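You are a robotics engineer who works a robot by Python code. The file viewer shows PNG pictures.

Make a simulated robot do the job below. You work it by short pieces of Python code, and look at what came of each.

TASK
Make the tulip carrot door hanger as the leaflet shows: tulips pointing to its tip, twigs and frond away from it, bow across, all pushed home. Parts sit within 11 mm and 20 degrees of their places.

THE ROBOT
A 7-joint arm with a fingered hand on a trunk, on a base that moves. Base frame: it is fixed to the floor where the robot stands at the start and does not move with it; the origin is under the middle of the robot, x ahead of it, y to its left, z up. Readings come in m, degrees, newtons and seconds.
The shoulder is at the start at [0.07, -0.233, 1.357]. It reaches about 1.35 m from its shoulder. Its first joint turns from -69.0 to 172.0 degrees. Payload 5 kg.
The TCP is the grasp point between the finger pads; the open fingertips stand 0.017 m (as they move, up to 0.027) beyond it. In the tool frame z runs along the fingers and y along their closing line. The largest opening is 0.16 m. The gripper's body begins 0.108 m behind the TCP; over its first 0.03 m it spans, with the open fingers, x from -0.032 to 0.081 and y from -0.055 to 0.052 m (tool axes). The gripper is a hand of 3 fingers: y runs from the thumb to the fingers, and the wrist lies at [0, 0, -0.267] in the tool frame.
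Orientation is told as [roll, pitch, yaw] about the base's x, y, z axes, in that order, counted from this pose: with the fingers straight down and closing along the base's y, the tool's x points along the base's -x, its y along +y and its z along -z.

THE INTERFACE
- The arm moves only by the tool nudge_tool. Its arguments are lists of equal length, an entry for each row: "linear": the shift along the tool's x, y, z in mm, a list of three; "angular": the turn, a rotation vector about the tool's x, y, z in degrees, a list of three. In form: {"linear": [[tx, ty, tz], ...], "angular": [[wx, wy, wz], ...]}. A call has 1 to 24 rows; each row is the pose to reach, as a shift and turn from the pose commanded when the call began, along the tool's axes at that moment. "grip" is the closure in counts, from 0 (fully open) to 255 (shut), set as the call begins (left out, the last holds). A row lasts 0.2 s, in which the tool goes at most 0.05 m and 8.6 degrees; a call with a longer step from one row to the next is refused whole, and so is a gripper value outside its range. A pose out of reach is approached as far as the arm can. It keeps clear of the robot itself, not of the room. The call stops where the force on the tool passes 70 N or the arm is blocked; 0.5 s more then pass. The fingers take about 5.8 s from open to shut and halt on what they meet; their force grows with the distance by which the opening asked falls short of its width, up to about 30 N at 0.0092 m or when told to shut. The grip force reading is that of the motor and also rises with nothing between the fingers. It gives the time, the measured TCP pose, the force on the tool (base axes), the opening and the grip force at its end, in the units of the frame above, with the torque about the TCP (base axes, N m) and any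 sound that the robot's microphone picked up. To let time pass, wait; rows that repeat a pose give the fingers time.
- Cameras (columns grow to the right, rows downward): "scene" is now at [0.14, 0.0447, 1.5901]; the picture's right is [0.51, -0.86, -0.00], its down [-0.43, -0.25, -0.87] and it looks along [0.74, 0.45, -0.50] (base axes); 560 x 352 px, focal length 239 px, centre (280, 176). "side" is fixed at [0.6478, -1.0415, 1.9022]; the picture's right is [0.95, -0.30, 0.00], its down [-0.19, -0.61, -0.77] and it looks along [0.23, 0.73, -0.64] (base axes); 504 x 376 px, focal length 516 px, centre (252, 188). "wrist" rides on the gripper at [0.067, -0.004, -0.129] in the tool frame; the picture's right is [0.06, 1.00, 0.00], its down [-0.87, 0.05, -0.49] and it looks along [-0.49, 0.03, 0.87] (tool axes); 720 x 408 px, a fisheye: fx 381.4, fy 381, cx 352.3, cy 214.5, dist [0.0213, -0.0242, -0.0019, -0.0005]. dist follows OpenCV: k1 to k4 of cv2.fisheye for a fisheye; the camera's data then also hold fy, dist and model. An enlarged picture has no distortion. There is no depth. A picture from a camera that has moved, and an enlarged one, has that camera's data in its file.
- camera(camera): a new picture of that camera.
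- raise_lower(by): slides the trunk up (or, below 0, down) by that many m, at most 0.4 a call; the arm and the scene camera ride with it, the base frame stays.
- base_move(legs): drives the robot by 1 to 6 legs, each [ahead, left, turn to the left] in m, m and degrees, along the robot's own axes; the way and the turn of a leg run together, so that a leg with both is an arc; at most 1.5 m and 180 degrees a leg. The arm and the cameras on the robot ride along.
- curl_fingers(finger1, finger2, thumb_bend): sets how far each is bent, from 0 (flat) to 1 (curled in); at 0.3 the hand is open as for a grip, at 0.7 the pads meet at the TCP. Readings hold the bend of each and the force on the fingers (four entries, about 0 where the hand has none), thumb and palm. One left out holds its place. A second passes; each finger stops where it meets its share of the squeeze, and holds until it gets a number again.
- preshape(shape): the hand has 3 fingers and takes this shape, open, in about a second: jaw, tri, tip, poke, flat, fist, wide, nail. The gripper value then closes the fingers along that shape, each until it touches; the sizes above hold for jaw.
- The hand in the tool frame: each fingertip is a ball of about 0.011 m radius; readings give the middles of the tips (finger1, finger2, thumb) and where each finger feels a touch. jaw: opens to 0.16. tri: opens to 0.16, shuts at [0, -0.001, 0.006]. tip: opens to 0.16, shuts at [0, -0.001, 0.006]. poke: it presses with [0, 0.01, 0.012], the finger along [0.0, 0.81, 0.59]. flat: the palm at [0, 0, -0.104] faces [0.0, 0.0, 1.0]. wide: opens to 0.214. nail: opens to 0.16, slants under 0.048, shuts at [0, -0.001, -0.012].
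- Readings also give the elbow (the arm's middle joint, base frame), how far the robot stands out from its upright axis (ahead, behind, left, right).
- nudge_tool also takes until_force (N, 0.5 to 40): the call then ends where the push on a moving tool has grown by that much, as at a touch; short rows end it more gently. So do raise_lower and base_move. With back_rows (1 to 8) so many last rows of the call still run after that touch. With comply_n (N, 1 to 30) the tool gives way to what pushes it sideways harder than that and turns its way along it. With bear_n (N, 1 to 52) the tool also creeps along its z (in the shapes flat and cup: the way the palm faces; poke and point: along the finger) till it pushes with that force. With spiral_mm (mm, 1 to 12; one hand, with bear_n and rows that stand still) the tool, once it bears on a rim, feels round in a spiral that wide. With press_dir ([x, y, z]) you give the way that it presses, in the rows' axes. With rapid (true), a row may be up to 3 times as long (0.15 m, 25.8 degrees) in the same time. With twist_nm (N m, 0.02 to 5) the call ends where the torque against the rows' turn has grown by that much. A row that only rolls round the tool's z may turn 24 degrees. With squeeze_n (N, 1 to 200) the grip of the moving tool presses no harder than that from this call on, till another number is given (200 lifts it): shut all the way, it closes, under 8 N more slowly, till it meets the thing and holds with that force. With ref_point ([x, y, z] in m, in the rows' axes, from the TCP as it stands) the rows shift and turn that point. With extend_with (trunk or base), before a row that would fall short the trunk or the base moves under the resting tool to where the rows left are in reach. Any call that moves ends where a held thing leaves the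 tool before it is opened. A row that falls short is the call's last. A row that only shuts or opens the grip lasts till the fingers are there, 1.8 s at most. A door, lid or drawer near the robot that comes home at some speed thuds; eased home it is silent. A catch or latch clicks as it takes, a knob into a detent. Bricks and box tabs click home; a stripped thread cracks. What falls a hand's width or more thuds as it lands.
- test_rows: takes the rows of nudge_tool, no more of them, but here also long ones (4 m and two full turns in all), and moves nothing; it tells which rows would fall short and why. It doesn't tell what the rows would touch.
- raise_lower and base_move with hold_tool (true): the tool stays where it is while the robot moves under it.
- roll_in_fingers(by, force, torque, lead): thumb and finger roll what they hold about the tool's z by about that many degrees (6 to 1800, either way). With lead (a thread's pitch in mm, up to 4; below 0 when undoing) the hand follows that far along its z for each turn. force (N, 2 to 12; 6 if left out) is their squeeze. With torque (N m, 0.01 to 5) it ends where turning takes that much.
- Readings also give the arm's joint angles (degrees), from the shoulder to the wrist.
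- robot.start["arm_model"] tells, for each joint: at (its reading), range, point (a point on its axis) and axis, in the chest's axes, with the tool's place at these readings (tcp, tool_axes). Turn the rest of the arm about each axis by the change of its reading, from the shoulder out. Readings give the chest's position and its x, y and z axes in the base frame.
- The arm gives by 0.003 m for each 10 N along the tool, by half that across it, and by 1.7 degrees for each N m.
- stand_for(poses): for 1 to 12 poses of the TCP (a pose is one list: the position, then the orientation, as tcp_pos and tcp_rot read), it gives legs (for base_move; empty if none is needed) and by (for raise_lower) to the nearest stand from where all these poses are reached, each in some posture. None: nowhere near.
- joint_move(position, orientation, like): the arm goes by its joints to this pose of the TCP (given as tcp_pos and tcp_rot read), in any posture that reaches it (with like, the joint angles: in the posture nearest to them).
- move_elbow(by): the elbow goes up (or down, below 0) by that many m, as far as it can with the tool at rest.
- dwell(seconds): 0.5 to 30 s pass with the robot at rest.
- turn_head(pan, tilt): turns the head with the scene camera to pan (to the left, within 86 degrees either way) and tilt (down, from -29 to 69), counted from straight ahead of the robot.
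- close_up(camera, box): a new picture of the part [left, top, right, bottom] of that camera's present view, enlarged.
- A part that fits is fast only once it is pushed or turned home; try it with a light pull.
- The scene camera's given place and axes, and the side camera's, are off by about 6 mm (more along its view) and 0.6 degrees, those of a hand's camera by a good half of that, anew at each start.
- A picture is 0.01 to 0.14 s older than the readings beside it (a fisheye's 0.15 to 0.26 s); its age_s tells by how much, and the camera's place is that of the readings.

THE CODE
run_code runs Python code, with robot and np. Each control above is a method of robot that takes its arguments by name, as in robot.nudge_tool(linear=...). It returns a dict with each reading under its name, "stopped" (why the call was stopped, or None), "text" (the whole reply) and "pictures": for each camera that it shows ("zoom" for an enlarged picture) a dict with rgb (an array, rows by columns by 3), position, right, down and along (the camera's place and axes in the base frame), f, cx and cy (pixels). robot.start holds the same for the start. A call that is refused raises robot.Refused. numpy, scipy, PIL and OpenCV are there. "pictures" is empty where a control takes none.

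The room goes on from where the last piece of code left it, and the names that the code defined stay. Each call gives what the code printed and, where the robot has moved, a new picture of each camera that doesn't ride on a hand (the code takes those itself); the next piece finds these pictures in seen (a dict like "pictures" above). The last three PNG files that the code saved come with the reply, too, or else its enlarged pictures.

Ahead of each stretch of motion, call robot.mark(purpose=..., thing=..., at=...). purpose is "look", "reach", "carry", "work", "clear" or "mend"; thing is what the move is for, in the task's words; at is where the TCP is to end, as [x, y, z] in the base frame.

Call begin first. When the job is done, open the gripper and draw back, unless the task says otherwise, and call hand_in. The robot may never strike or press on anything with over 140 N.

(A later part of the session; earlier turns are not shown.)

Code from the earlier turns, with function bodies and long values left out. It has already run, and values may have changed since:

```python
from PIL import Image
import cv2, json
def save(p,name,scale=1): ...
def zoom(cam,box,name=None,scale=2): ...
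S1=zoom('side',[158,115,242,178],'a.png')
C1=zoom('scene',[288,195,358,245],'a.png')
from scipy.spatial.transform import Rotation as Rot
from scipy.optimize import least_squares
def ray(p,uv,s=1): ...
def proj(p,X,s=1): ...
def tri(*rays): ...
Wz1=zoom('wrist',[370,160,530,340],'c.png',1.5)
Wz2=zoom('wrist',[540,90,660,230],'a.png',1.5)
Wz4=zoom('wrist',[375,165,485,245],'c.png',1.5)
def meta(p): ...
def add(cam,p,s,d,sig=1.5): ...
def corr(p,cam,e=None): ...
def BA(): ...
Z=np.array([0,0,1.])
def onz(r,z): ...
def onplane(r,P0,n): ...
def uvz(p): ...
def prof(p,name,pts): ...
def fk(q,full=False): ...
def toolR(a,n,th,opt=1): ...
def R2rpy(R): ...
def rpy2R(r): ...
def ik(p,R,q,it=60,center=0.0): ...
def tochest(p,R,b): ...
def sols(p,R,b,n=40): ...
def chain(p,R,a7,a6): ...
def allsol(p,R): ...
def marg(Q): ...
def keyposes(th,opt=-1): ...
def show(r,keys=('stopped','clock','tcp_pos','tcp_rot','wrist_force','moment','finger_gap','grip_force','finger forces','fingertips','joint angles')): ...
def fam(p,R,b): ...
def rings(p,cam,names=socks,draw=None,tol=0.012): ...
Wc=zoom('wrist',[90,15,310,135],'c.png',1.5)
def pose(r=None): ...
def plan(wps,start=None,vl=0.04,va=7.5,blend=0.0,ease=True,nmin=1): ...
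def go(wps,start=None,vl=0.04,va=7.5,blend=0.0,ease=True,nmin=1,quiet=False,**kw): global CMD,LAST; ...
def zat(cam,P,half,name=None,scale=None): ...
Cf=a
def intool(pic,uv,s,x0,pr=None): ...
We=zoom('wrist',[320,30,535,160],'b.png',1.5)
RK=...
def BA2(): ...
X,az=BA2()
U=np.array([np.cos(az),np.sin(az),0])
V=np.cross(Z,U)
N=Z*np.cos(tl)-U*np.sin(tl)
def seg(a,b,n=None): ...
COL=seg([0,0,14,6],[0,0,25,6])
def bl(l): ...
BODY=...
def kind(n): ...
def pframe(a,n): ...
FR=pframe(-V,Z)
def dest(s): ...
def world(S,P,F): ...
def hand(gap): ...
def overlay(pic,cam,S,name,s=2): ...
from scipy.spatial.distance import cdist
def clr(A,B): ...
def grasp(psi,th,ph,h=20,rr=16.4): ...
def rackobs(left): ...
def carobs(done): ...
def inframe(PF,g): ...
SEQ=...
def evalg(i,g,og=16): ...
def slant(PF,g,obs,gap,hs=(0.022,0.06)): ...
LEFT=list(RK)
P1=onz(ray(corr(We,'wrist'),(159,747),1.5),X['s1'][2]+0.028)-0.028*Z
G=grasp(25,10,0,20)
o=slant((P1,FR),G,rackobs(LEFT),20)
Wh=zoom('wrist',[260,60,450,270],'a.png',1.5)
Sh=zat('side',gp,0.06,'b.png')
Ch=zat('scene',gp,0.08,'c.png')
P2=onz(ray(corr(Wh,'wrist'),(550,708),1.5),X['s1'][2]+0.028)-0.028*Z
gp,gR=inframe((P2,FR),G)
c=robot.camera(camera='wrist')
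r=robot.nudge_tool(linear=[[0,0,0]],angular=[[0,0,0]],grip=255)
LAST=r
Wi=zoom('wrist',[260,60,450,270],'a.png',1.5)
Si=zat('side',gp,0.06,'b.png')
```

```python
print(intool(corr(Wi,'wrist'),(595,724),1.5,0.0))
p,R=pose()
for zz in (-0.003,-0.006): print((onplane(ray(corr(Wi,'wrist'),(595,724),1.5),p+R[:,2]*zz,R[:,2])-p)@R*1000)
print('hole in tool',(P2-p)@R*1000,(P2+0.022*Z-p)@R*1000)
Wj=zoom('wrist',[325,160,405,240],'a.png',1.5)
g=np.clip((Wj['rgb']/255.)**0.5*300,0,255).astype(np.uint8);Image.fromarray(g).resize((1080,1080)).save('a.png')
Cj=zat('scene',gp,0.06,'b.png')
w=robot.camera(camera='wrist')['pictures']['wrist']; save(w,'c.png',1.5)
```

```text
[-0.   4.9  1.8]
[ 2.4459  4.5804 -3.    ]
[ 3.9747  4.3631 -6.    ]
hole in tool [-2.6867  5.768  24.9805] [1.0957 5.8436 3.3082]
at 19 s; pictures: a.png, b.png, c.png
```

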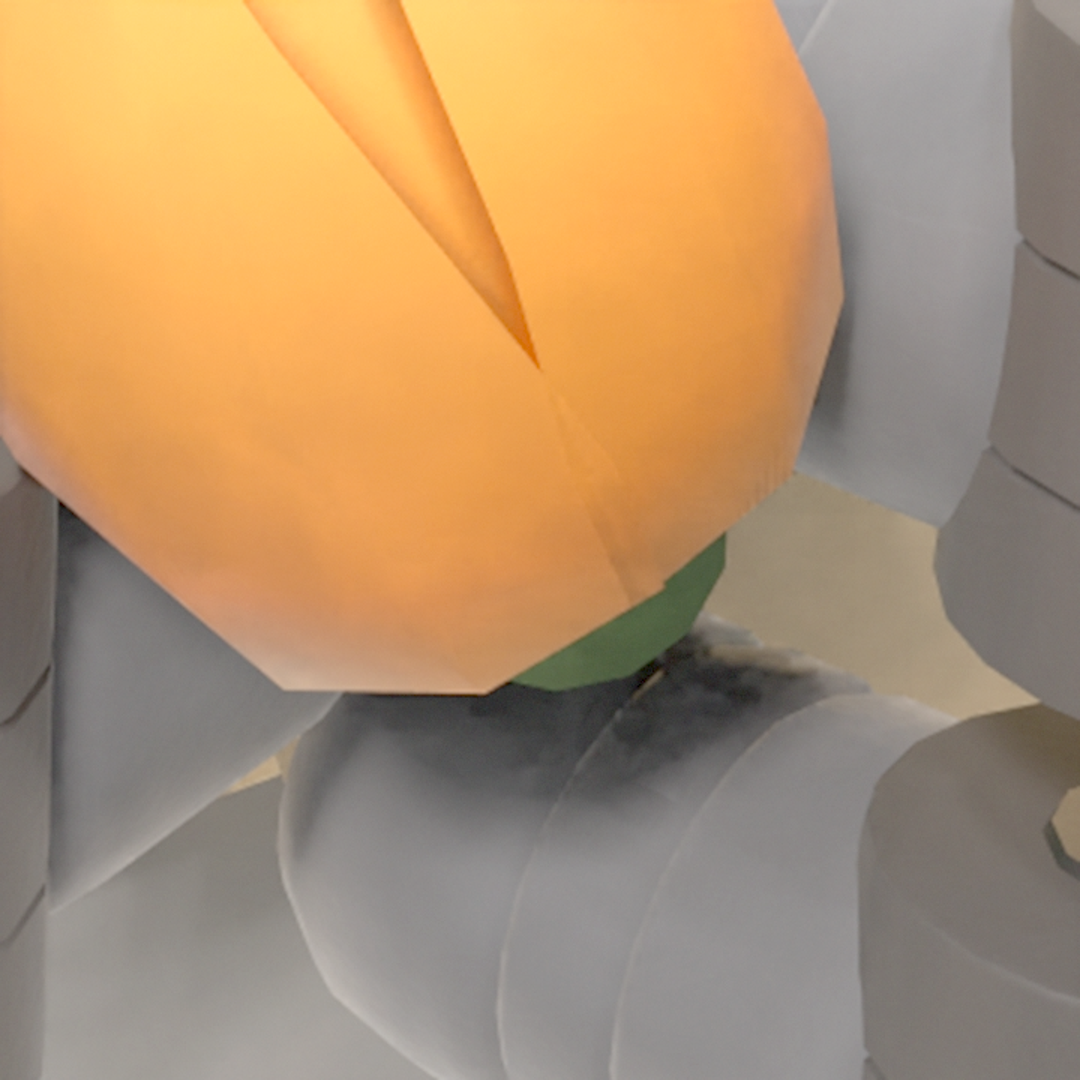

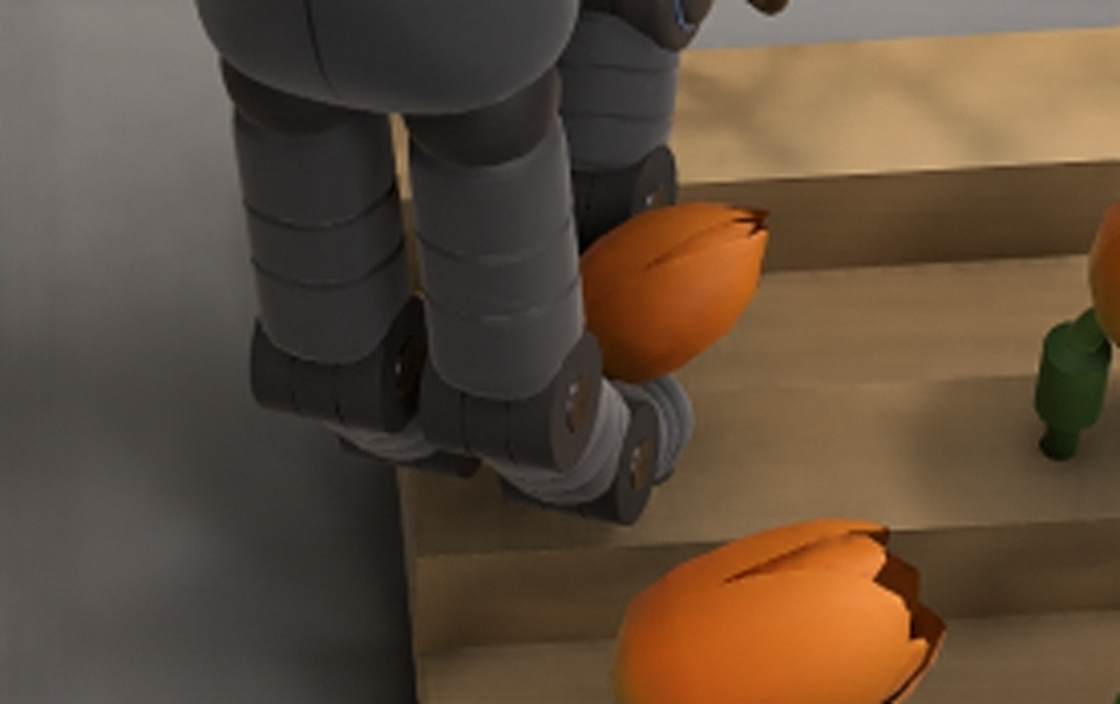

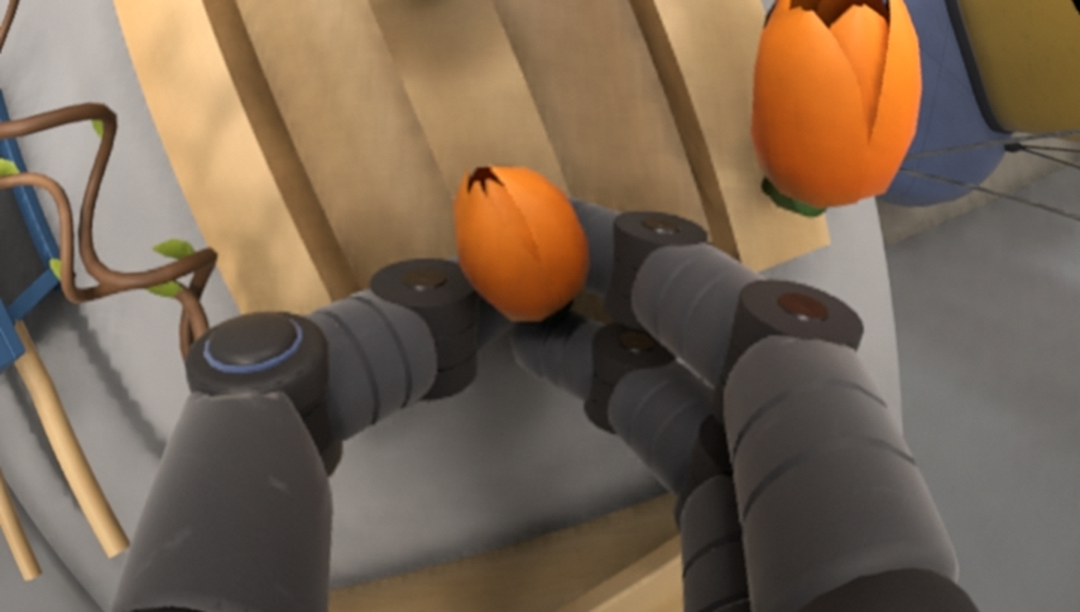

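```python
print(meta(Wi))
cw=corr(Wi,'wrist')
for t,d in (('open20',{'th':(25,660),'f2':(1040,880)}),('mid',{'th':(98,661),'f1':(1065,490),'f2':(985,877)}),('now',{'th':(188,664),'f1':(966,486),'f2':(880,871)})):
    print(t,{k:intool(cw,uv,1.5,{'th':0.0115,'f1':0.0255,'f2':-0.0045}[k]).tolist() for k,uv in d.items()})
w_=corr(w,'wrist')
print('gap31',{k:intool(w_,uv,1.5,x).tolist() for k,uv,x in (('th',(356,277),0.0115),('f1',(730,233),0.0255),('f2',(702,348),-0.0045))})
print('nowfull',{k:intool(w_,uv,1.5,x).tolist() for k,uv,x in (('th',(424,278),0.0115),('f1',(661,227),0.0255),('f2',(633,343),-0.0045))})
T=np.array(LAST['fingertips'])
overlay(Wi,'wrist',[world(np.array([[*(t*1000),11]]),p,R) for t in T]+[world(np.array([[0,0,z,r_]]),P2,FR) for z,r_ in ((0,3),(28,6))]+[world(BODY['s'],P2,FR)],'a.png',1.5)
overlay(Si,'side',[world(np.array([[*(t*1000),11]]),p,R) for t in T]+[world(np.vstack([COL,BODY['s']]),X['s1'],FR)],'b.png',2)
```

```text
{'position': array([0.8889, 0.3523, 1.0615]), 'right': array([-0.9969, -0.0776,  0.014 ]), 'down': array([-0.0684,  0.9392,  0.3365]), 'along': array([-0.0393,  0.3345, -0.9416]), 'f': 1225.5, 'cx': 350.0, 'cy': 536.4, 'age_s': 0.207}
open20 {'th': [11.5, -35.6, -15.9], 'f2': [-4.5, 38.8, -11.2]}
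mid {'th': [11.5, -30.7, -15.5], 'f1': [25.5, 35.1, -8.8], 'f2': [-4.5, 34.6, -11.2]}
now {'th': [11.5, -24.6, -15.1], 'f1': [25.5, 28.1, -9.2], 'f2': [-4.5, 26.5, -11.2]}
gap31 {'th': [11.5, -40.5, -15.9], 'f1': [25.5, 44.4, -10.1], 'f2': [-4.5, 43.0, -12.4]}
nowfull {'th': [11.5, -24.9, -14.8], 'f1': [25.5, 27.5, -10.3], 'f2': [-4.5, 25.3, -11.6]}
at 19 s; pictures: a.png, b.png
```

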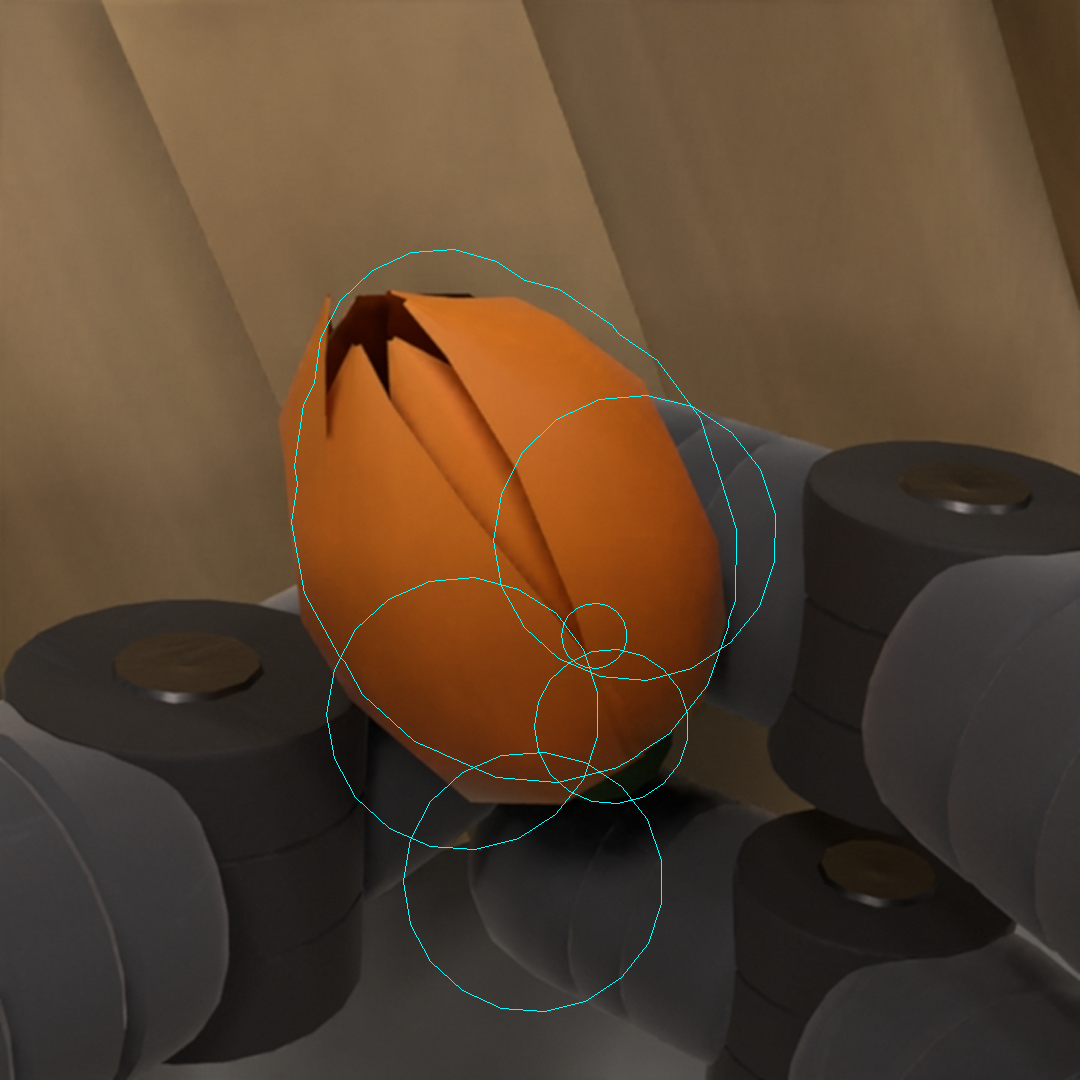

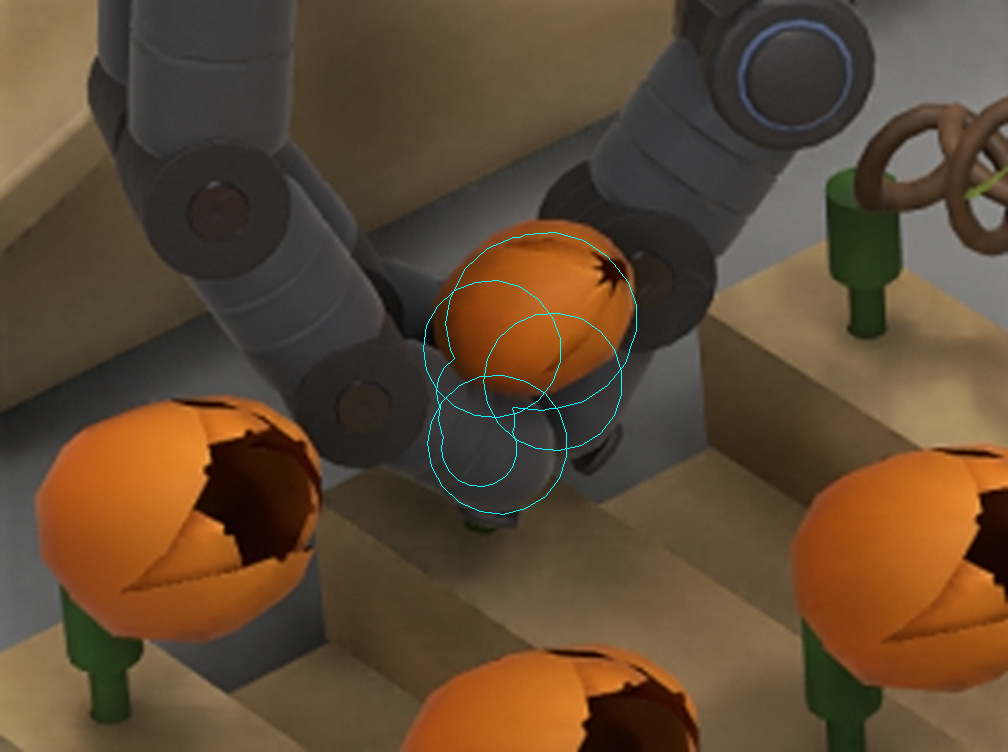

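```python
def grasp2(psi,th=0,h=21,f=1,gap=3):
    R=Rot.from_euler('Z',-psi,degrees=True).as_matrix()@np.diag([1.,-1,-1])
    a=np.array([15*f,11+gap/2,6]);b=np.array([0,-12-gap/2,5.]);d=R@(a-b);d[2]=0;d/=np.linalg.norm(d)
    R=Rot.from_rotvec(d*np.radians(th)).as_matrix()@R
    return (np.array([0,0,h])-R@((a+b)/2))/1000,R,gap
print(grasp2(25,10))
for i,(n,s) in enumerate(SEQ):
    for th in (0,8): print(n,s,th,' '.join(f"{ps}:{np.round(evalg(i,grasp2(ps,th),20)).astype(int).tolist()}" for ps in (-10,0,10,15,20,25,30,40)))
```

```text
(array([-0.0079,  0.0026,  0.0252]), array([[ 0.8932, -0.4151,  0.173 ],
       [-0.4238, -0.9056,  0.0151],
       [ 0.1504, -0.0868, -0.9848]]), 3)
s1 T0 0 -10:[2, -1, 99] 0:[2, 1, 99] 10:[2, 5, 99] 15:[2, 8, 99] 20:[2, 11, 99] 25:[2, 15, 99] 30:[2, 14, 99] 40:[2, 14, 99]
s1 T0 8 -10:[2, -4, 99] 0:[2, 0, 99] 10:[2, 7, 99] 15:[2, 10, 99] 20:[2, 14, 99] 25:[2, 18, 99] 30:[2, 19, 99] 40:[2, 17, 99]
s3 T1L 0 -10:[2, 3, 55] 0:[2, 8, 56] 10:[2, 8, 51] 15:[2, 8, 48] 20:[2, 6, 45] 25:[2, 3, 42] 30:[2, 1, 40] 40:[2, -7, 34]
s3 T1L 8 -10:[2, 5, 55] 0:[2, 7, 57] 10:[2, 11, 53] 15:[2, 11, 50] 20:[2, 10, 48] 25:[2, 5, 45] 30:[2, 0, 42] 40:[2, -9, 37]
s2 T1R 0 -10:[2, 13, -13] 0:[2, 8, -11] 10:[2, 2, -6] 15:[2, -1, -2] 20:[2, -2, 2] 25:[2, -3, 4] 30:[2, -3, 7] 40:[2, -7, 12]
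s2 T1R 8 -10:[2, 12, -15] 0:[2, 15, -10] 10:[2, 8, -3] 15:[2, 5, 0] 20:[2, 3, 2] 25:[2, 1, 4] 30:[2, 0, 7] 40:[2, -9, 12]
L1 T2L 0 -10:[1, 64, 45] 0:[2, 68, 49] 10:[2, 72, 53] 15:[2, 74, 53] 20:[2, 70, 49] 25:[2, 66, 46] 30:[2, 62, 42] 40:[-2, 55, 34]
L1 T2L 8 -10:[2, 64, 45] 0:[2, 68, 49] 10:[2, 72, 52] 15:[2, 74, 54] 20:[2, 76, 53] 25:[2, 74, 51] 30:[2, 70, 48] 40:[-1, 62, 42]
L3 T2R 0 -10:[1, -5, -12] 0:[2, -8, -9] 10:[2, -9, -4] 15:[2, -9, 0] 20:[2, -7, 3] 25:[2, -3, 7] 30:[2, 1, 11] 40:[-2, 10, 18]
L3 T2R 8 -10:[2, -4, -14] 0:[2, -3, -8] 10:[2, -6, -1] 15:[2, -7, 2] 20:[2, -7, 6] 25:[2, -6, 10] 30:[2, -3, 13] 40:[-1, 4, 19]
L2 T3L 0 -10:[1, 69, 57] 0:[2, 66, 58] 10:[2, 65, 53] 15:[2, 66, 50] 20:[2, 67, 47] 25:[2, 66, 44] 30:[2, 62, 41] 40:[-2, 55, 34]
L2 T3L 8 -10:[2, 75, 57] 0:[2, 71, 59] 10:[2, 68, 55] 15:[2, 68, 52] 20:[2, 68, 50] 25:[2, 69, 47] 30:[2, 70, 44] 40:[-1, 62, 39]
L4 T3M 0 -10:[1, 31, -15] 0:[2, 26, -12] 10:[2, 19, -6] 15:[2, 16, -2] 20:[2, 14, 1] 25:[2, 13, 5] 30:[2, 13, 9] 40:[-2, 13, 15]
L4 T3M 8 -10:[2, 35, -16] 0:[2, 31, -11] 10:[2, 26, -3] 15:[2, 23, 1] 20:[2, 20, 4] 25:[2, 18, 7] 30:[2, 17, 10] 40:[-1, 16, 16]
L5 T3R 0 -10:[1, 29, -15] 0:[2, 21, -12] 10:[2, 14, -6] 15:[2, 11, -2] 20:[2, 9, 1] 25:[2, 8, 5] 30:[2, 7, 9] 40:[-2, 7, 15]
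L5 T3R 8 -10:[2, 34, -16] 0:[2, 27, -11] 10:[2, 20, -3] 15:[2, 17, 1] 20:[2, 14, 4] 25:[2, 12, 7] 30:[2, 11, 10] 40:[-1, 9, 16]
twA TwR 0 -10:[0, 153, 55] 0:[0, 152, 50] 10:[1, 152, 46] 15:[2, 153, 43] 20:[2, 155, 41] 25:[2, 156, 38] 30:[2, 153, 35] 40:[1, 144, 30]
twA TwR 8 -10:[0, 153, 55] 0:[0, 157, 50] 10:[1, 161, 45] 15:[2, 163, 42] 20:[2, 164, 39] 25:[2, 161, 35] 30:[2, 158, 32] 40:[1, 151, 25]
fr Fr 0 -10:[3, 84, -11] 0:[3, 91, -10] 10:[3, 99, -8] 15:[3, 102, -6] 20:[3, 106, -4] 25:[3, 107, -1] 30:[3, 106, 1] 40:[3, 107, 5]
fr Fr 8 -10:[3, 86, -12] 0:[3, 94, -11] 10:[3, 101, -8] 15:[3, 105, -6] 20:[3, 108, -3] 25:[3, 110, -2] 30:[3, 112, 1] 40:[3, 116, 6]
twB TwL 0 -10:[0, 8, -1] 0:[0, 6, -1] 10:[1, 7, -1] 15:[2, 9, 0] 20:[2, 12, 2] 25:[2, 11, 5] 30:[2, 10, 7] 40:[1, 10, 12]
twB TwL 8 -10:[0, 0, -3] 0:[0, -2, -4] 10:[1, 1, -2] 15:[2, 5, 0] 20:[2, 6, 3] 25:[2, 5, 5] 30:[2, 6, 8] 40:[1, 9, 13]
at 19 s; pictures: none, as the robot has not moved
```

```python
CE=(np.array([0.8816,0.3945,0.9222]),rpy2R([0.3,9.9,91.1]))
def mv(wps,vl=0.04,va=7.5,blend=0.0,ease=True,nmin=1,hold0=0,hold1=0,gain=0.4,keys=('stopped','clock','wrist_force','finger_gap','finger forces','fingertips','joint angles'),**kw):
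    global LAST,CE
    rows=plan(wps,CE,vl,va,blend,ease,nmin)
    for k in rows: rows[k]=[[0,0,0]]*hold0+rows[k]+[rows[k][-1]]*hold1
    LAST=robot.nudge_tool(**rows,**kw);T=wps[-1];show(LAST,keys)
    p,R=pose();e=Rot.from_matrix(T[1].T@R).as_rotvec()
    print('  rows',len(rows['linear']),'err mm(uvz)',np.round(uvz(p-T[0])*1000,1),'deg',np.round(np.degrees(e),1))
    for l in LAST['text'].split('\n'):
        if not l.startswith(('clock','tcp_','wrist_f','moment','finger','grip_f','shape','bend','joint','elbow','trunk','robot x','stands','chest','head')): print('  >',l)
    g=1 if LAST['stopped'] else gain
    CE=(T[0]+g*(p-T[0]),T[1]@Rot.from_rotvec(g*e).as_matrix())
    return LAST
G=grasp2(28,0,21.5)
P2=X['s1']+0.0015*U+0.0002*V
gp,gR=inframe((P2,FR),G)
robot.mark(purpose='mend',thing='small tulip',at=gp.tolist())
r=mv([(gp,gR)],hold0=4,nmin=4,hold1=1,grip=226,squeeze_n=200)
Wi=zoom('wrist',[260,20,450,230],'a.png',1.5)
Si=zat('side',gp,0.06,'b.png')
def tips(): return [world(np.array([[*(np.array(t)*1000),11]]),*pose()) for t in LAST['fingertips']]
overlay(Wi,'wrist',tips()+[world(np.array([[0,0,z,r_]]),P2,FR) for z,r_ in ((21,6),)]+[world(BODY['s'],P2,FR)],'a.png',1.5)
```

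```text
stopped=None; clock=23.5; wrist_force=[0.3, -0.2, -0.6]; finger_gap=0.0185; finger forces=[0.1, 0.1, 0.0, 0.1, 0.0, 0.0]; fingertips=[[0.0153, 0.0201, 0.0069], [-0.0152, 0.0198, 0.0059], [0.0003, -0.0205, 0.005]]; joint angles=[92.2, 25.5, -124.4, 94.6, -56.4, -1.1, 10.7]
  rows 9 err mm(uvz) [-1.   0.7  0.1] deg [ 0.3 -0.2 -0.2]
at 24 s; pictures: scene, side, b.png, a.png
```

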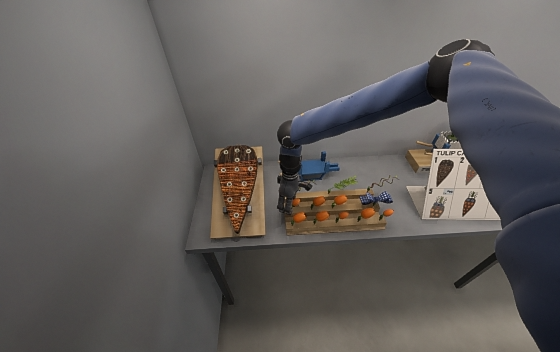

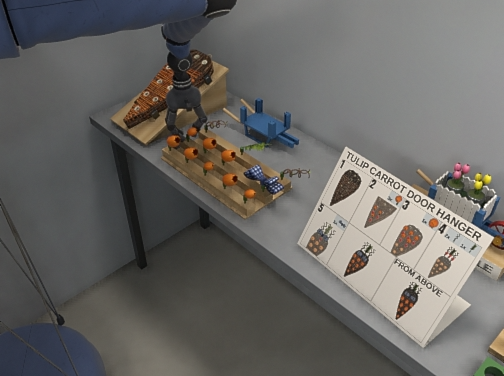

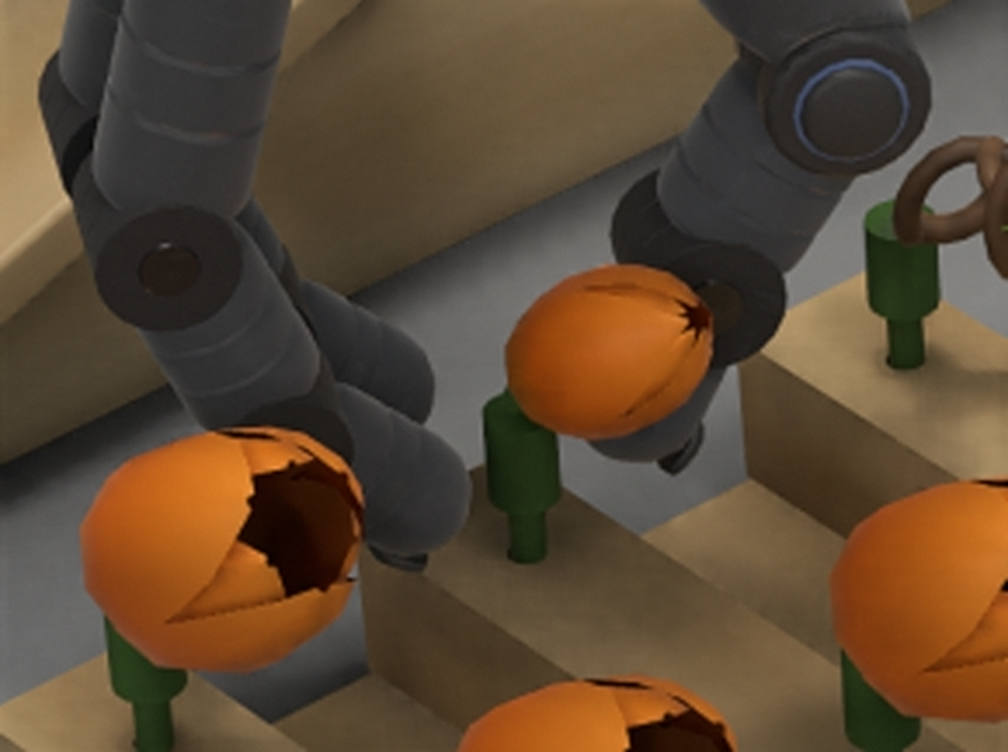

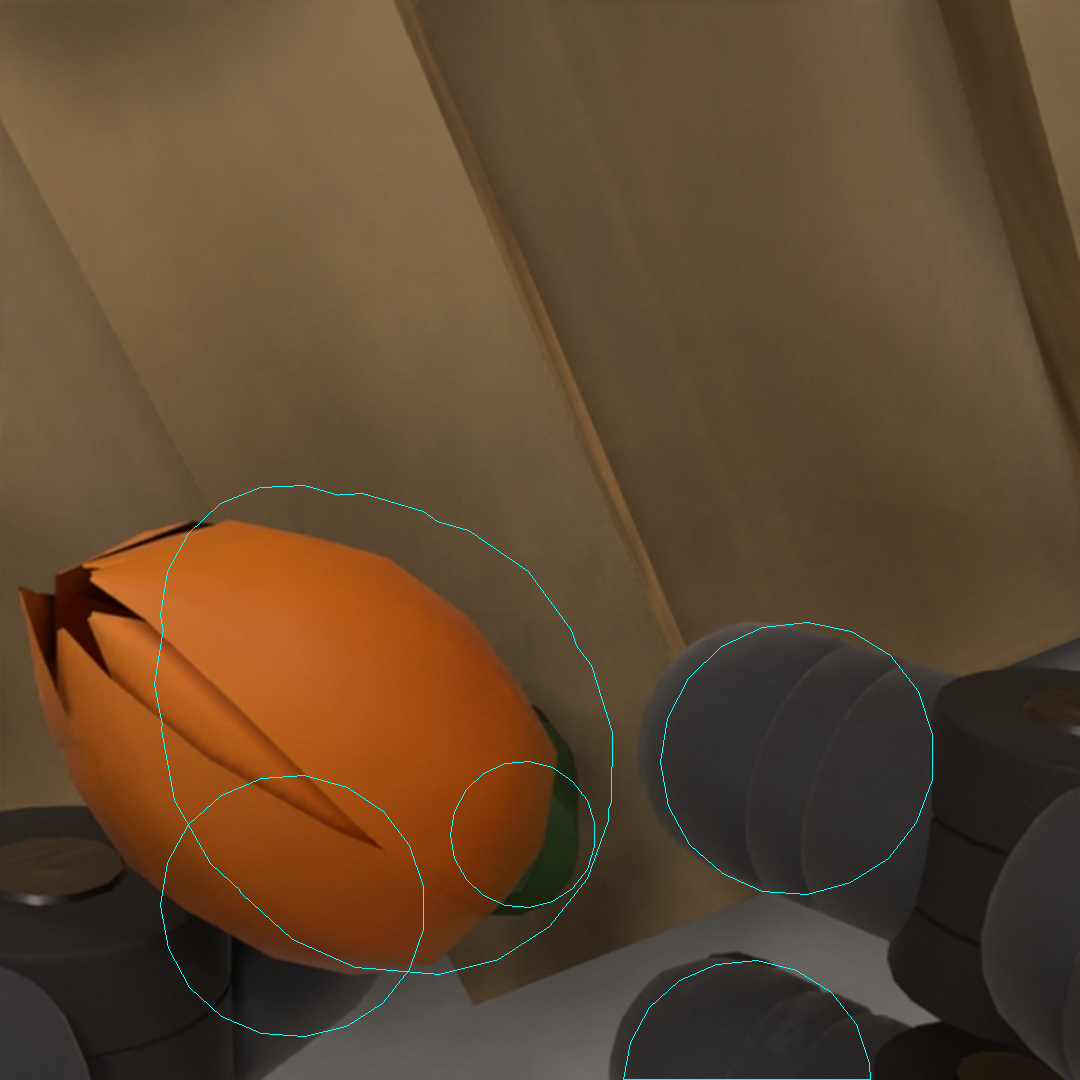

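```python
def bloompts(prof,B0=B0,el=32):
    e=np.array([np.cos(np.radians(el)),0,np.sin(np.radians(el))]);f=np.array([-e[2],0,e[0]]);t=np.linspace(0,2*np.pi,24,endpoint=False)
    return np.vstack([B0+e*s+r*(np.outer(np.cos(t),f)+np.outer(np.sin(t),[0,1,0])) for s,r in prof])
def projm(pc,P):
    d=P-pc['position'];z=d@pc['along'];return np.column_stack([pc['f']*(d@pc['right'])/z+pc['cx'],pc['f']*(d@pc['down'])/z+pc['cy']]),z.mean()
DIRS=np.array([[np.cos(t),np.sin(t)] for t in np.linspace(0,2*np.pi,32,endpoint=False)])
def omask(pic,cam,P):
    pc=corr(pic,cam);h=cv2.cvtColor(pic['rgb'].astype(np.uint8),cv2.COLOR_RGB2HSV)
    m=((h[...,0]<=15)&(h[...,1]>150)&(h[...,2]>50)|(h[...,0]<=24)&(h[...,1]>195)&(h[...,2]>70)).astype(np.uint8)
    k=max(3,int(0.002*pc['f']/((P-pc['position'])@pc['along']))|1)
    m=cv2.morphologyEx(m,cv2.MORPH_OPEN,cv2.getStructuringElement(cv2.MORPH_ELLIPSE,(k,k)))
    n,lab=cv2.connectedComponents(m);c=proj(pc,P);ys,xs=np.nonzero(m);j=np.argmin((xs-c[0])**2+(ys-c[1])**2)
    ys,xs=np.nonzero(lab==lab[ys[j],xs[j]])
    return pc,(np.column_stack([xs,ys])@DIRS.T).max(0)+0.4
def silres(v,Pw):
    uv,z=projm(v[0],Pw);return ((uv@DIRS.T).max(0)-v[1])*z/v[0]['f']*1000
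def learn(views,ss,r0):
    def f(x):
        P=bloompts(list(zip(ss*x[3],x[4:4+len(ss)])),np.array([x[0],0,x[1]]),x[2]);off=x[4+len(ss):].reshape(-1,2)
        return np.concatenate([silres(v,o+P@FR.T/1000)+DIRS@d for (v,o),d in zip(views,off)]+[off.ravel()*0.7,(x[4:4+len(ss)]-r0)*0.2])
    s=least_squares(f,np.concatenate([[5.5,39,32,1],r0,np.zeros(2*len(views))]),loss='soft_l1',f_scale=0.5);x=s.x
    print(np.round(x,1),np.sqrt(np.mean(s.fun**2)));return bloompts(list(zip(ss*x[3],x[4:4+len(ss)])),np.array([x[0],0,x[1]]),x[2])
BC=np.array([0.022,0,0.049])
def vw(l): return [(omask(pic,cam,X[n]+FR@BC),X[n]) for pic,cam,n in l]
BP={}
BP['s']=learn(vw([(We,'wrist','s1'),(Wh,'wrist','s1'),(Wc,'wrist','s1'),(Wc,'wrist','s2'),(Wz4,'wrist','s3'),(Wz1,'wrist','s2'),(Sh,'side','s1'),(S1,'side','s2'),(Ch,'scene','s1'),(C1,'scene','s2')]),np.array([0,3,10,18,26,33,39.]),np.array([3,9,13,13.7,12,8,2.]))
BP['L']=learn(vw([(We,'wrist','L1'),(Wc,'wrist','L1'),(Wc,'wrist','L4'),(Wz4,'wrist','L5'),(Wz2,'wrist','L1'),(Sh,'side','L1'),(S1,'side','L4'),(Cf,'scene','L3'),(C1,'scene','L2')]),np.array([0,4,13,23,33,43,52.]),np.array([4,14,19,20,19,16,11.]))
def fitpart(k,views,PF0,pin=None,pts=(),sp=0.7):
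    """pin: (part point mm, world point, sigmas mm in part axes); pts: (pic,cam,uv,scale,part point mm)"""
    def up(x):
        F=PF0[1]@Rot.from_rotvec(np.radians(x[3:])).as_matrix();c=np.array([0,0,0.021])
        return PF0[0]+PF0[1]@(c+x[:3]/1000)-F@c,F
    def f(x):
        P,F=up(x[:6]);off=x[6:].reshape(-1,2)
        r=[(silres(v,P+BP[k]@F.T/1000)+DIRS@d)/0.8 for v,d in zip(views,off)]+[off.ravel()/sp,x[:6]/30]
        if pin is not None: r.append(((P+F@pin[0]/1000-pin[1])@F*1000)/pin[2])
        for pic,cam,uv,s,q in pts:
            o,d=ray(corr(pic,cam),uv,s);r.append(np.cross(P+F@np.array(q)/1000-o,d)*1000/0.8)
        return np.concatenate(r)
    s=least_squares(f,np.zeros(6+2*len(views)),loss='soft_l1');print('  fit d(mm)',np.round(s.x[:3],1),'rot',np.round(s.x[3:6],1),'rms',round(float(np.sqrt(np.mean(s.fun**2))),2))
    return up(s.x[:6])
Ci=zat('scene',gp,0.06,'c.png');c=P2+FR@BC
PF=fitpart('s',[omask(Wi,'wrist',c),omask(Si,'side',c),omask(Ci,'scene',c)],(X['s1'],FR),pin=(np.zeros(3),X['s1']+0.001*U,np.array([.5,.5,5])))
overlay(Wi,'wrist',[world(np.vstack([COL,BODY['s']]),*PF)],'a.png',1.5);overlay(Si,'side',[world(np.vstack([COL,BODY['s']]),*PF)],'b.png')
```

```text
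[ 6.2 35.9 37.4  1.   6.  10.4 12.9 13.4 11.9  8.4  2.4 -0.9 -0.2 -1.7  1.5 -1.3 -0.9 -1.8 -1.4  1.4 -0.7  1.6 -0.3  0.5  0.1  0.9 -0.7  0.6 -0.7  0.8 -0.1] 0.4959951215123835
[ 6.1 37.1 34.4  1.   7.8 14.3 18.3 19.2 18.2 16.2 10.6 -0.8 -0.1 -0.9 -1.  -1.7 -0.8  1.4 -0.9  2.2 -2.   0.2  0.1 -0.   0.2 -0.2 -0.2  0.2  0.5] 0.8914206889631976
  fit d(mm) [ 0.3  1.8 -1.3] rot [-2.1 -0.2 11.1] rms 0.65
at 24 s; pictures: c.png, a.png, b.png
```

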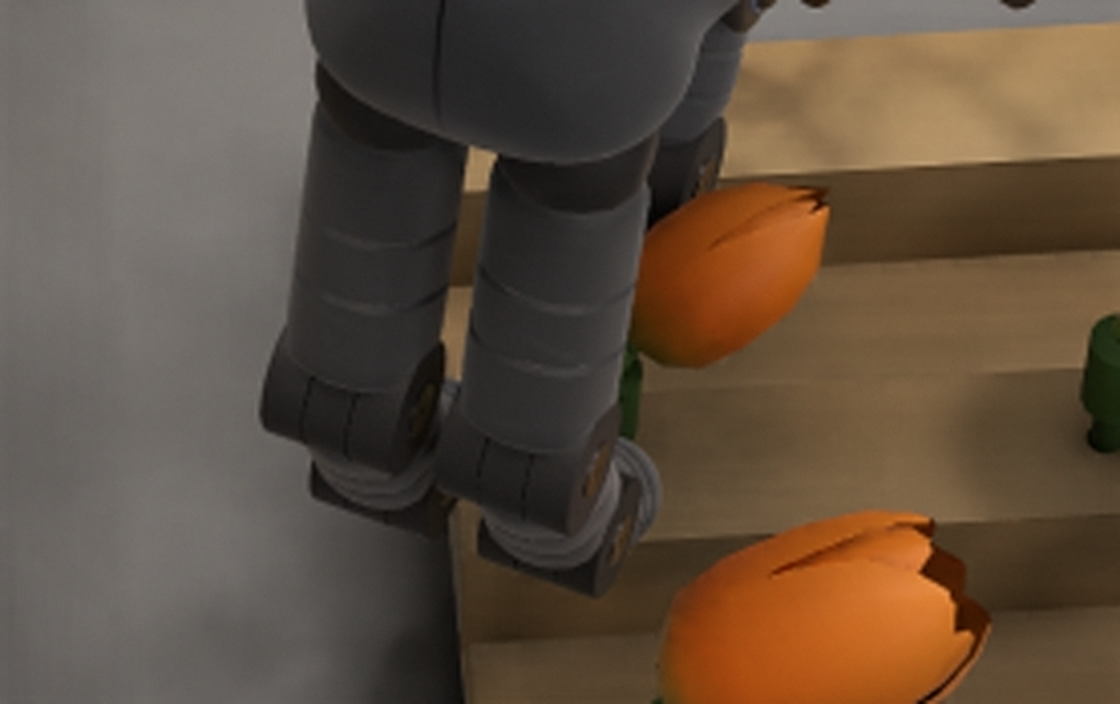

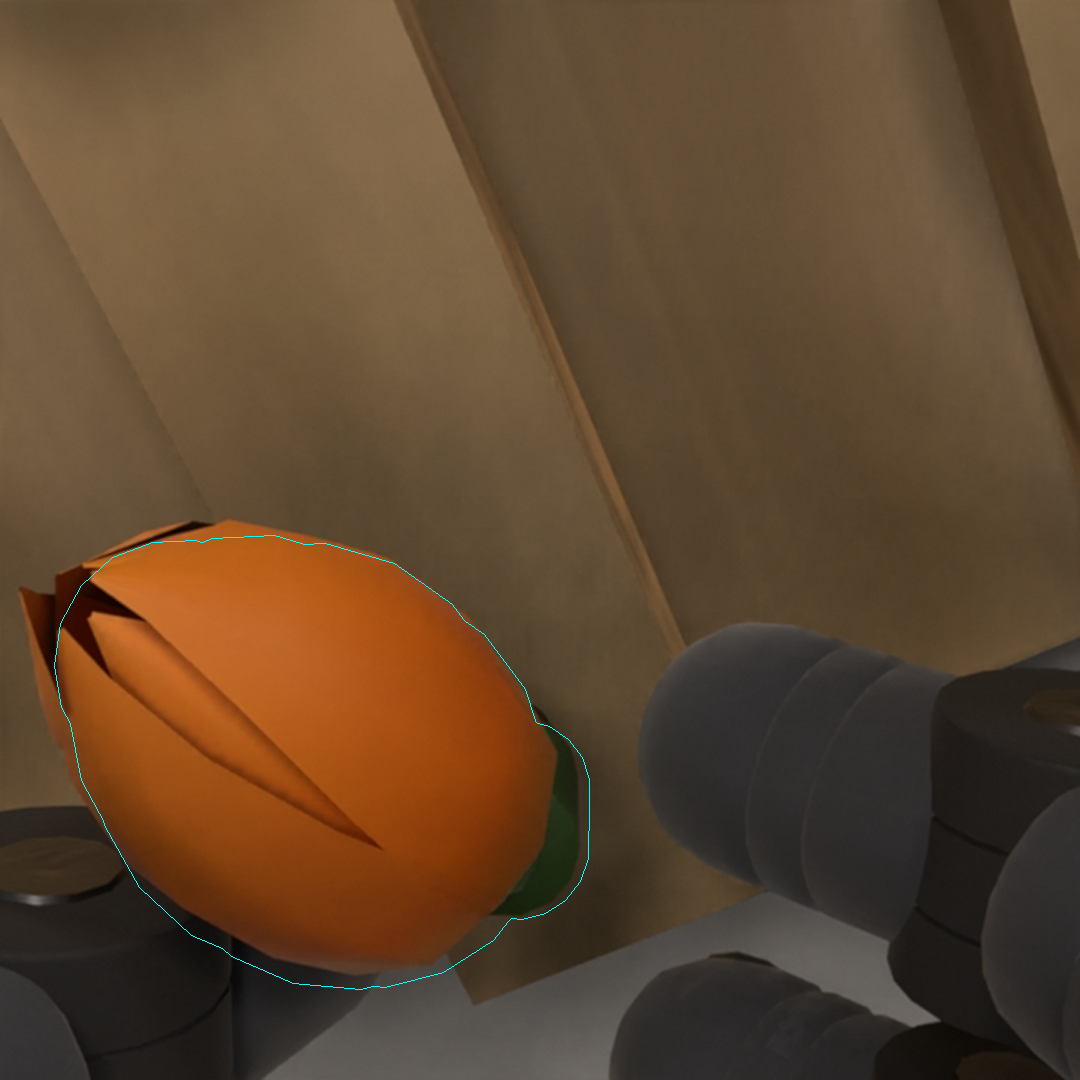

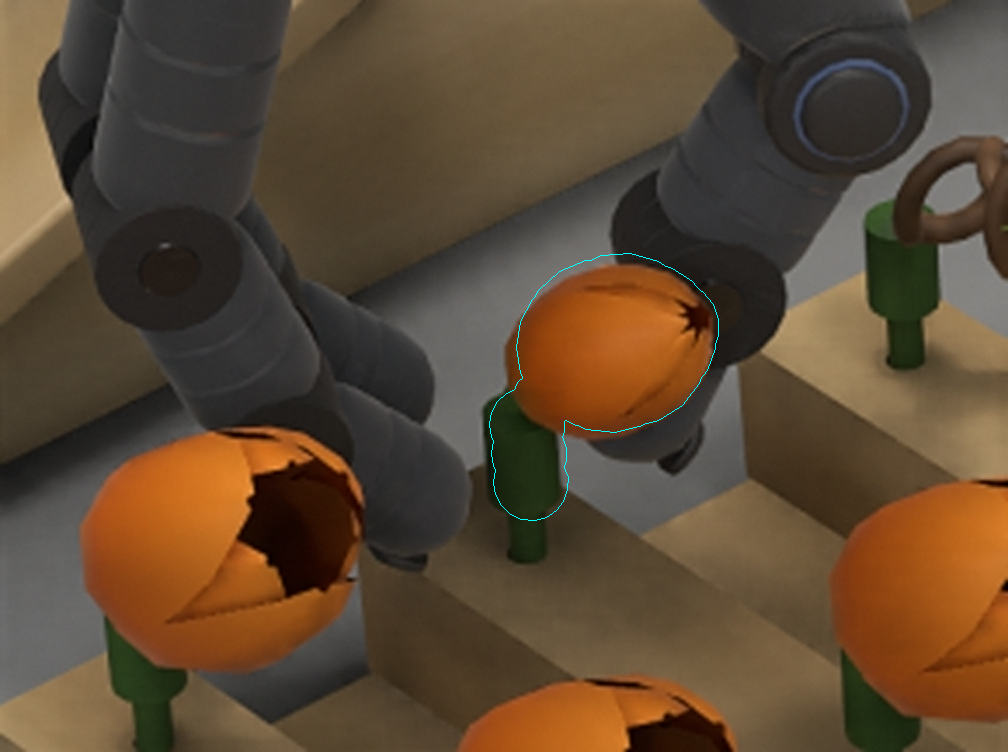

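```python
F2=FR@Rot.from_euler('z',10,degrees=True).as_matrix()
gp,gR=inframe((P2+0.0008*U,F2),G)
r=mv([(gp,gR)],nmin=2,hold1=4,grip=254);print(r['grip_force'],r['bend'])
def views(c,wb=[245,20,455,250]):
    global Wi,Si,Ci
    Wi=zoom('wrist',wb,'a.png',1.5);Si=zat('side',c,0.06,'b.png');Ci=zat('scene',c,0.06,'c.png')
views(gp)
```

```text
stopped=None; clock=25.5; wrist_force=[0.5, -0.4, 0.6]; finger_gap=0.0004; finger forces=[11.1, 0.0, 0.0, 0.1, 12.5, 0.1]; fingertips=[[0.0144, 0.0131, 0.0074], [-0.0158, 0.0014, 0.0029], [-0.0008, -0.0107, 0.004]]; joint angles=[92.9, 24.8, -125.7, 94.5, -55.7, -0.3, 1.5]
  rows 7 err mm(uvz) [-0.9 -0.3  0.2] deg [-0.   0.2  0.1]
  > mean force: [0.82, -0.22, 0.22]
  > touch: [[0.0106, 0.0061, 0.0073], -, [0.0037, -0.0033, 0.0048]]
13.6 [0.69, 0.73, 0.7]
at 25 s; pictures: scene, side, a.png, b.png, c.png
```

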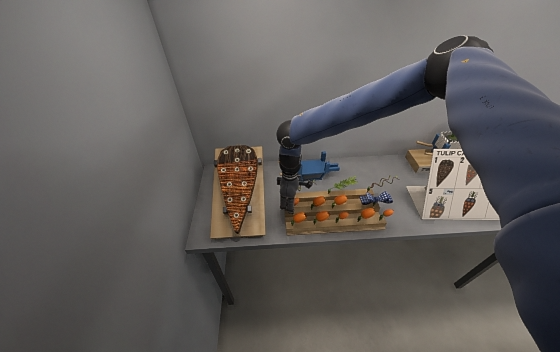

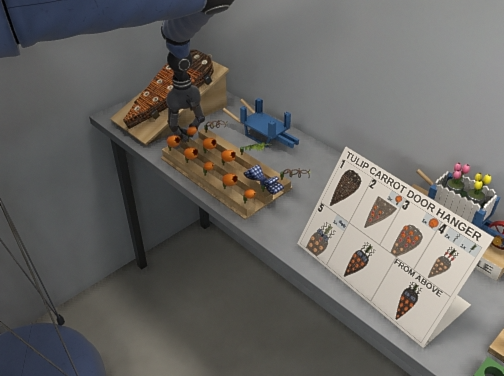

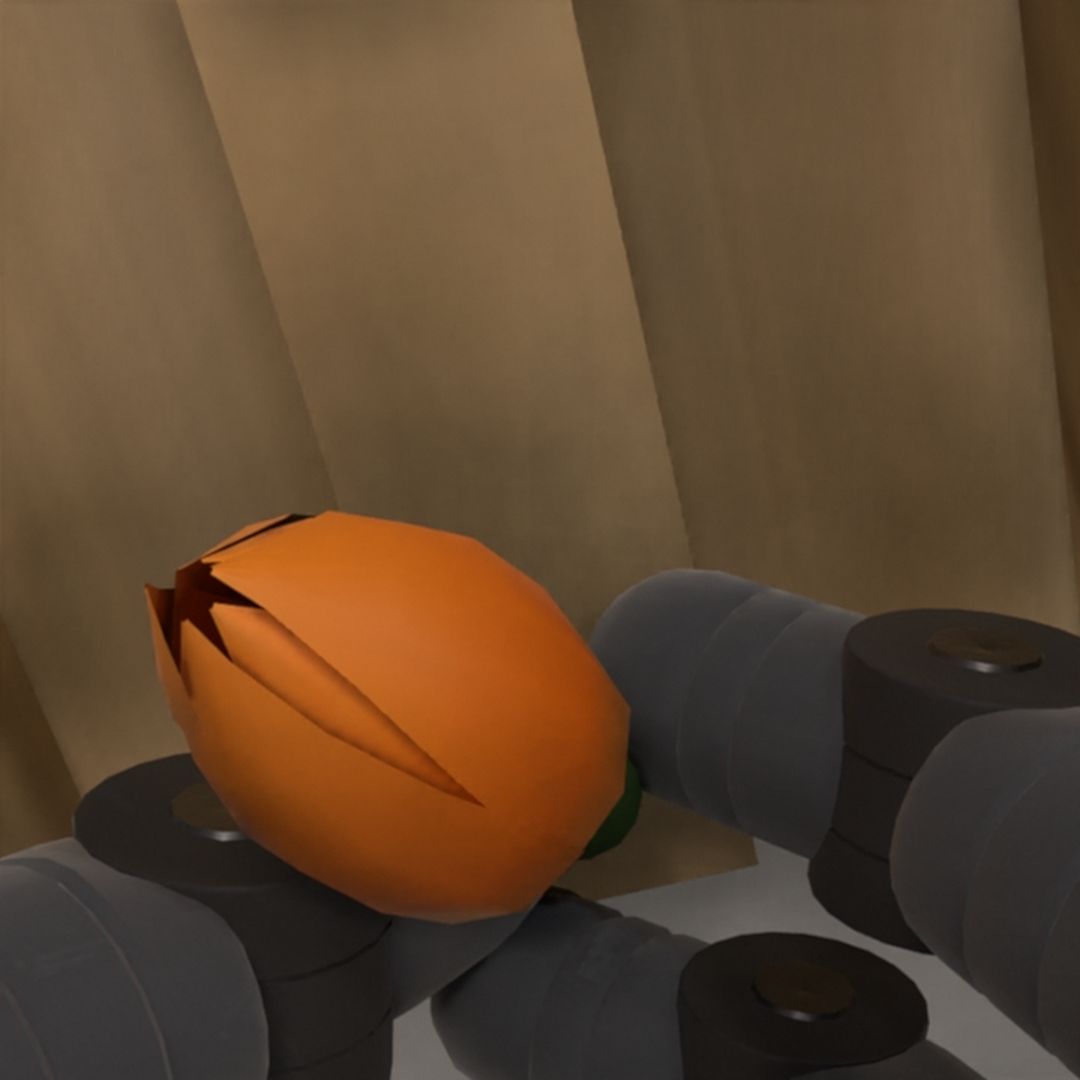

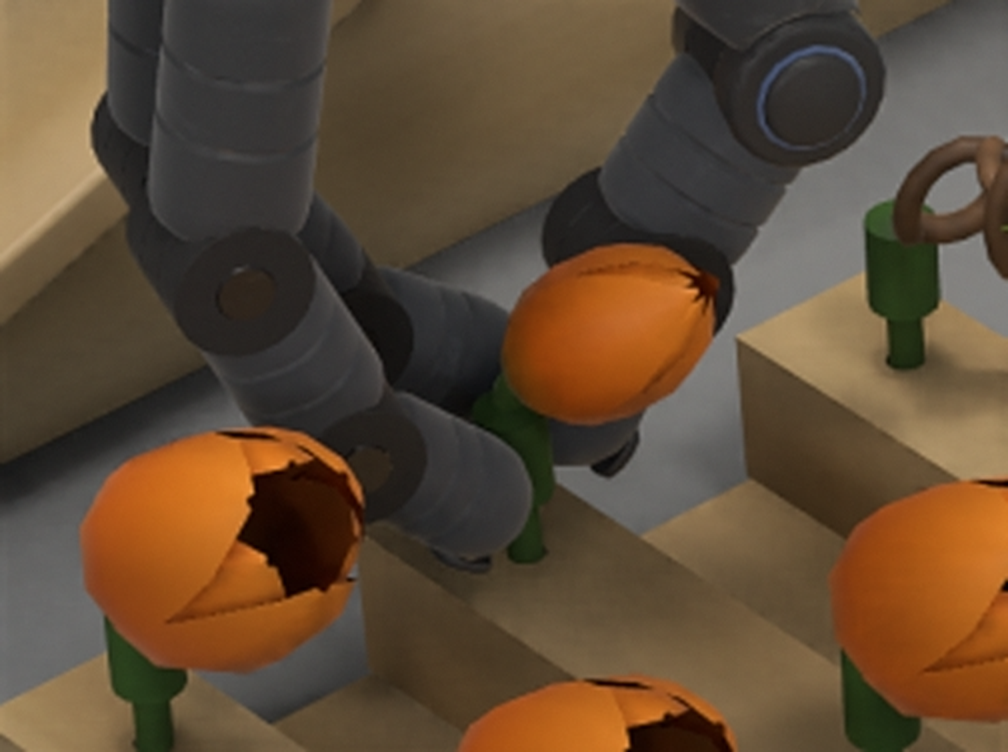

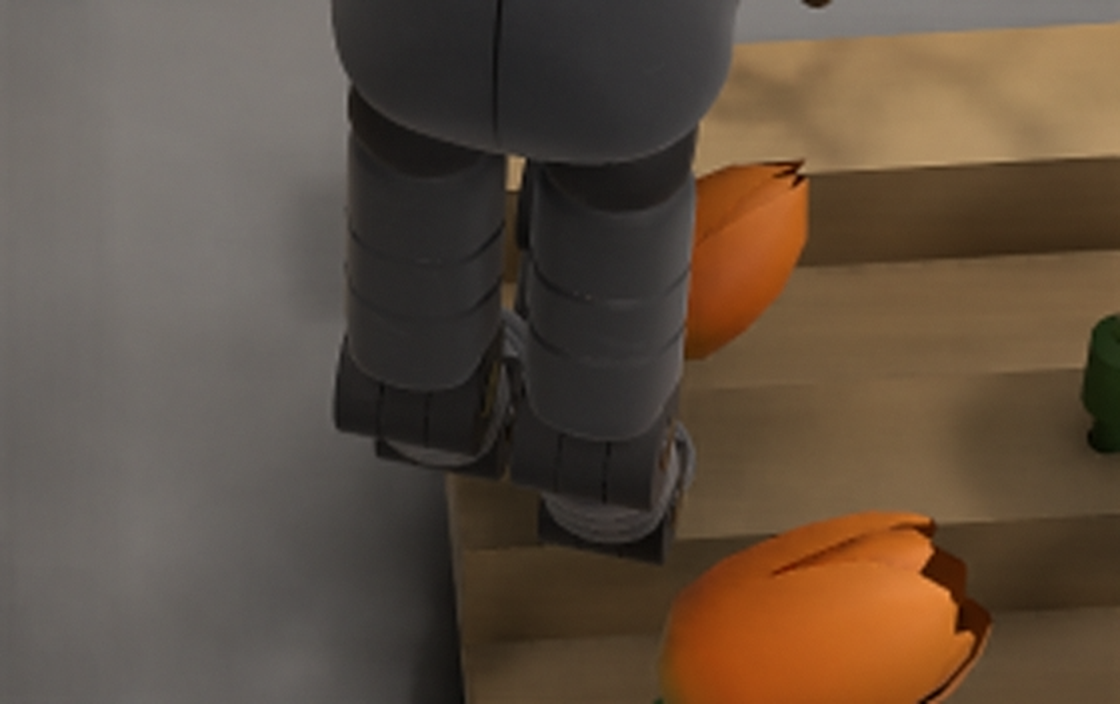

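```python
robot.mark(purpose='carry',thing='small tulip',at=(X['T0']+0.017*N).tolist())
p,R=CE
r=mv([(p+0.05*Z,R)],vl=0.008)
views(pose()[0]-0.005*Z)
```

```text
stopped=None; clock=27.4; wrist_force=[0.1, 1.0, -0.8]; finger_gap=0.0003; finger forces=[9.5, 0.0, 0.0, 0.0, 10.5, 0.1]; fingertips=[[0.0154, 0.0123, 0.0074], [-0.0157, 0.0023, 0.002], [-0.0008, -0.0107, 0.004]]; joint angles=[96.2, 26.2, -123.9, 97.4, -58.6, 1.2, 2.6]
  rows 8 err mm(uvz) [ 0.8  0.1 -0.3] deg [0.1 0.  0.1]
  > touch: [[0.0125, 0.0044, 0.0078], -, [0.0042, -0.0047, 0.0068]]
at 27 s; pictures: scene, side, a.png, b.png, c.png
```

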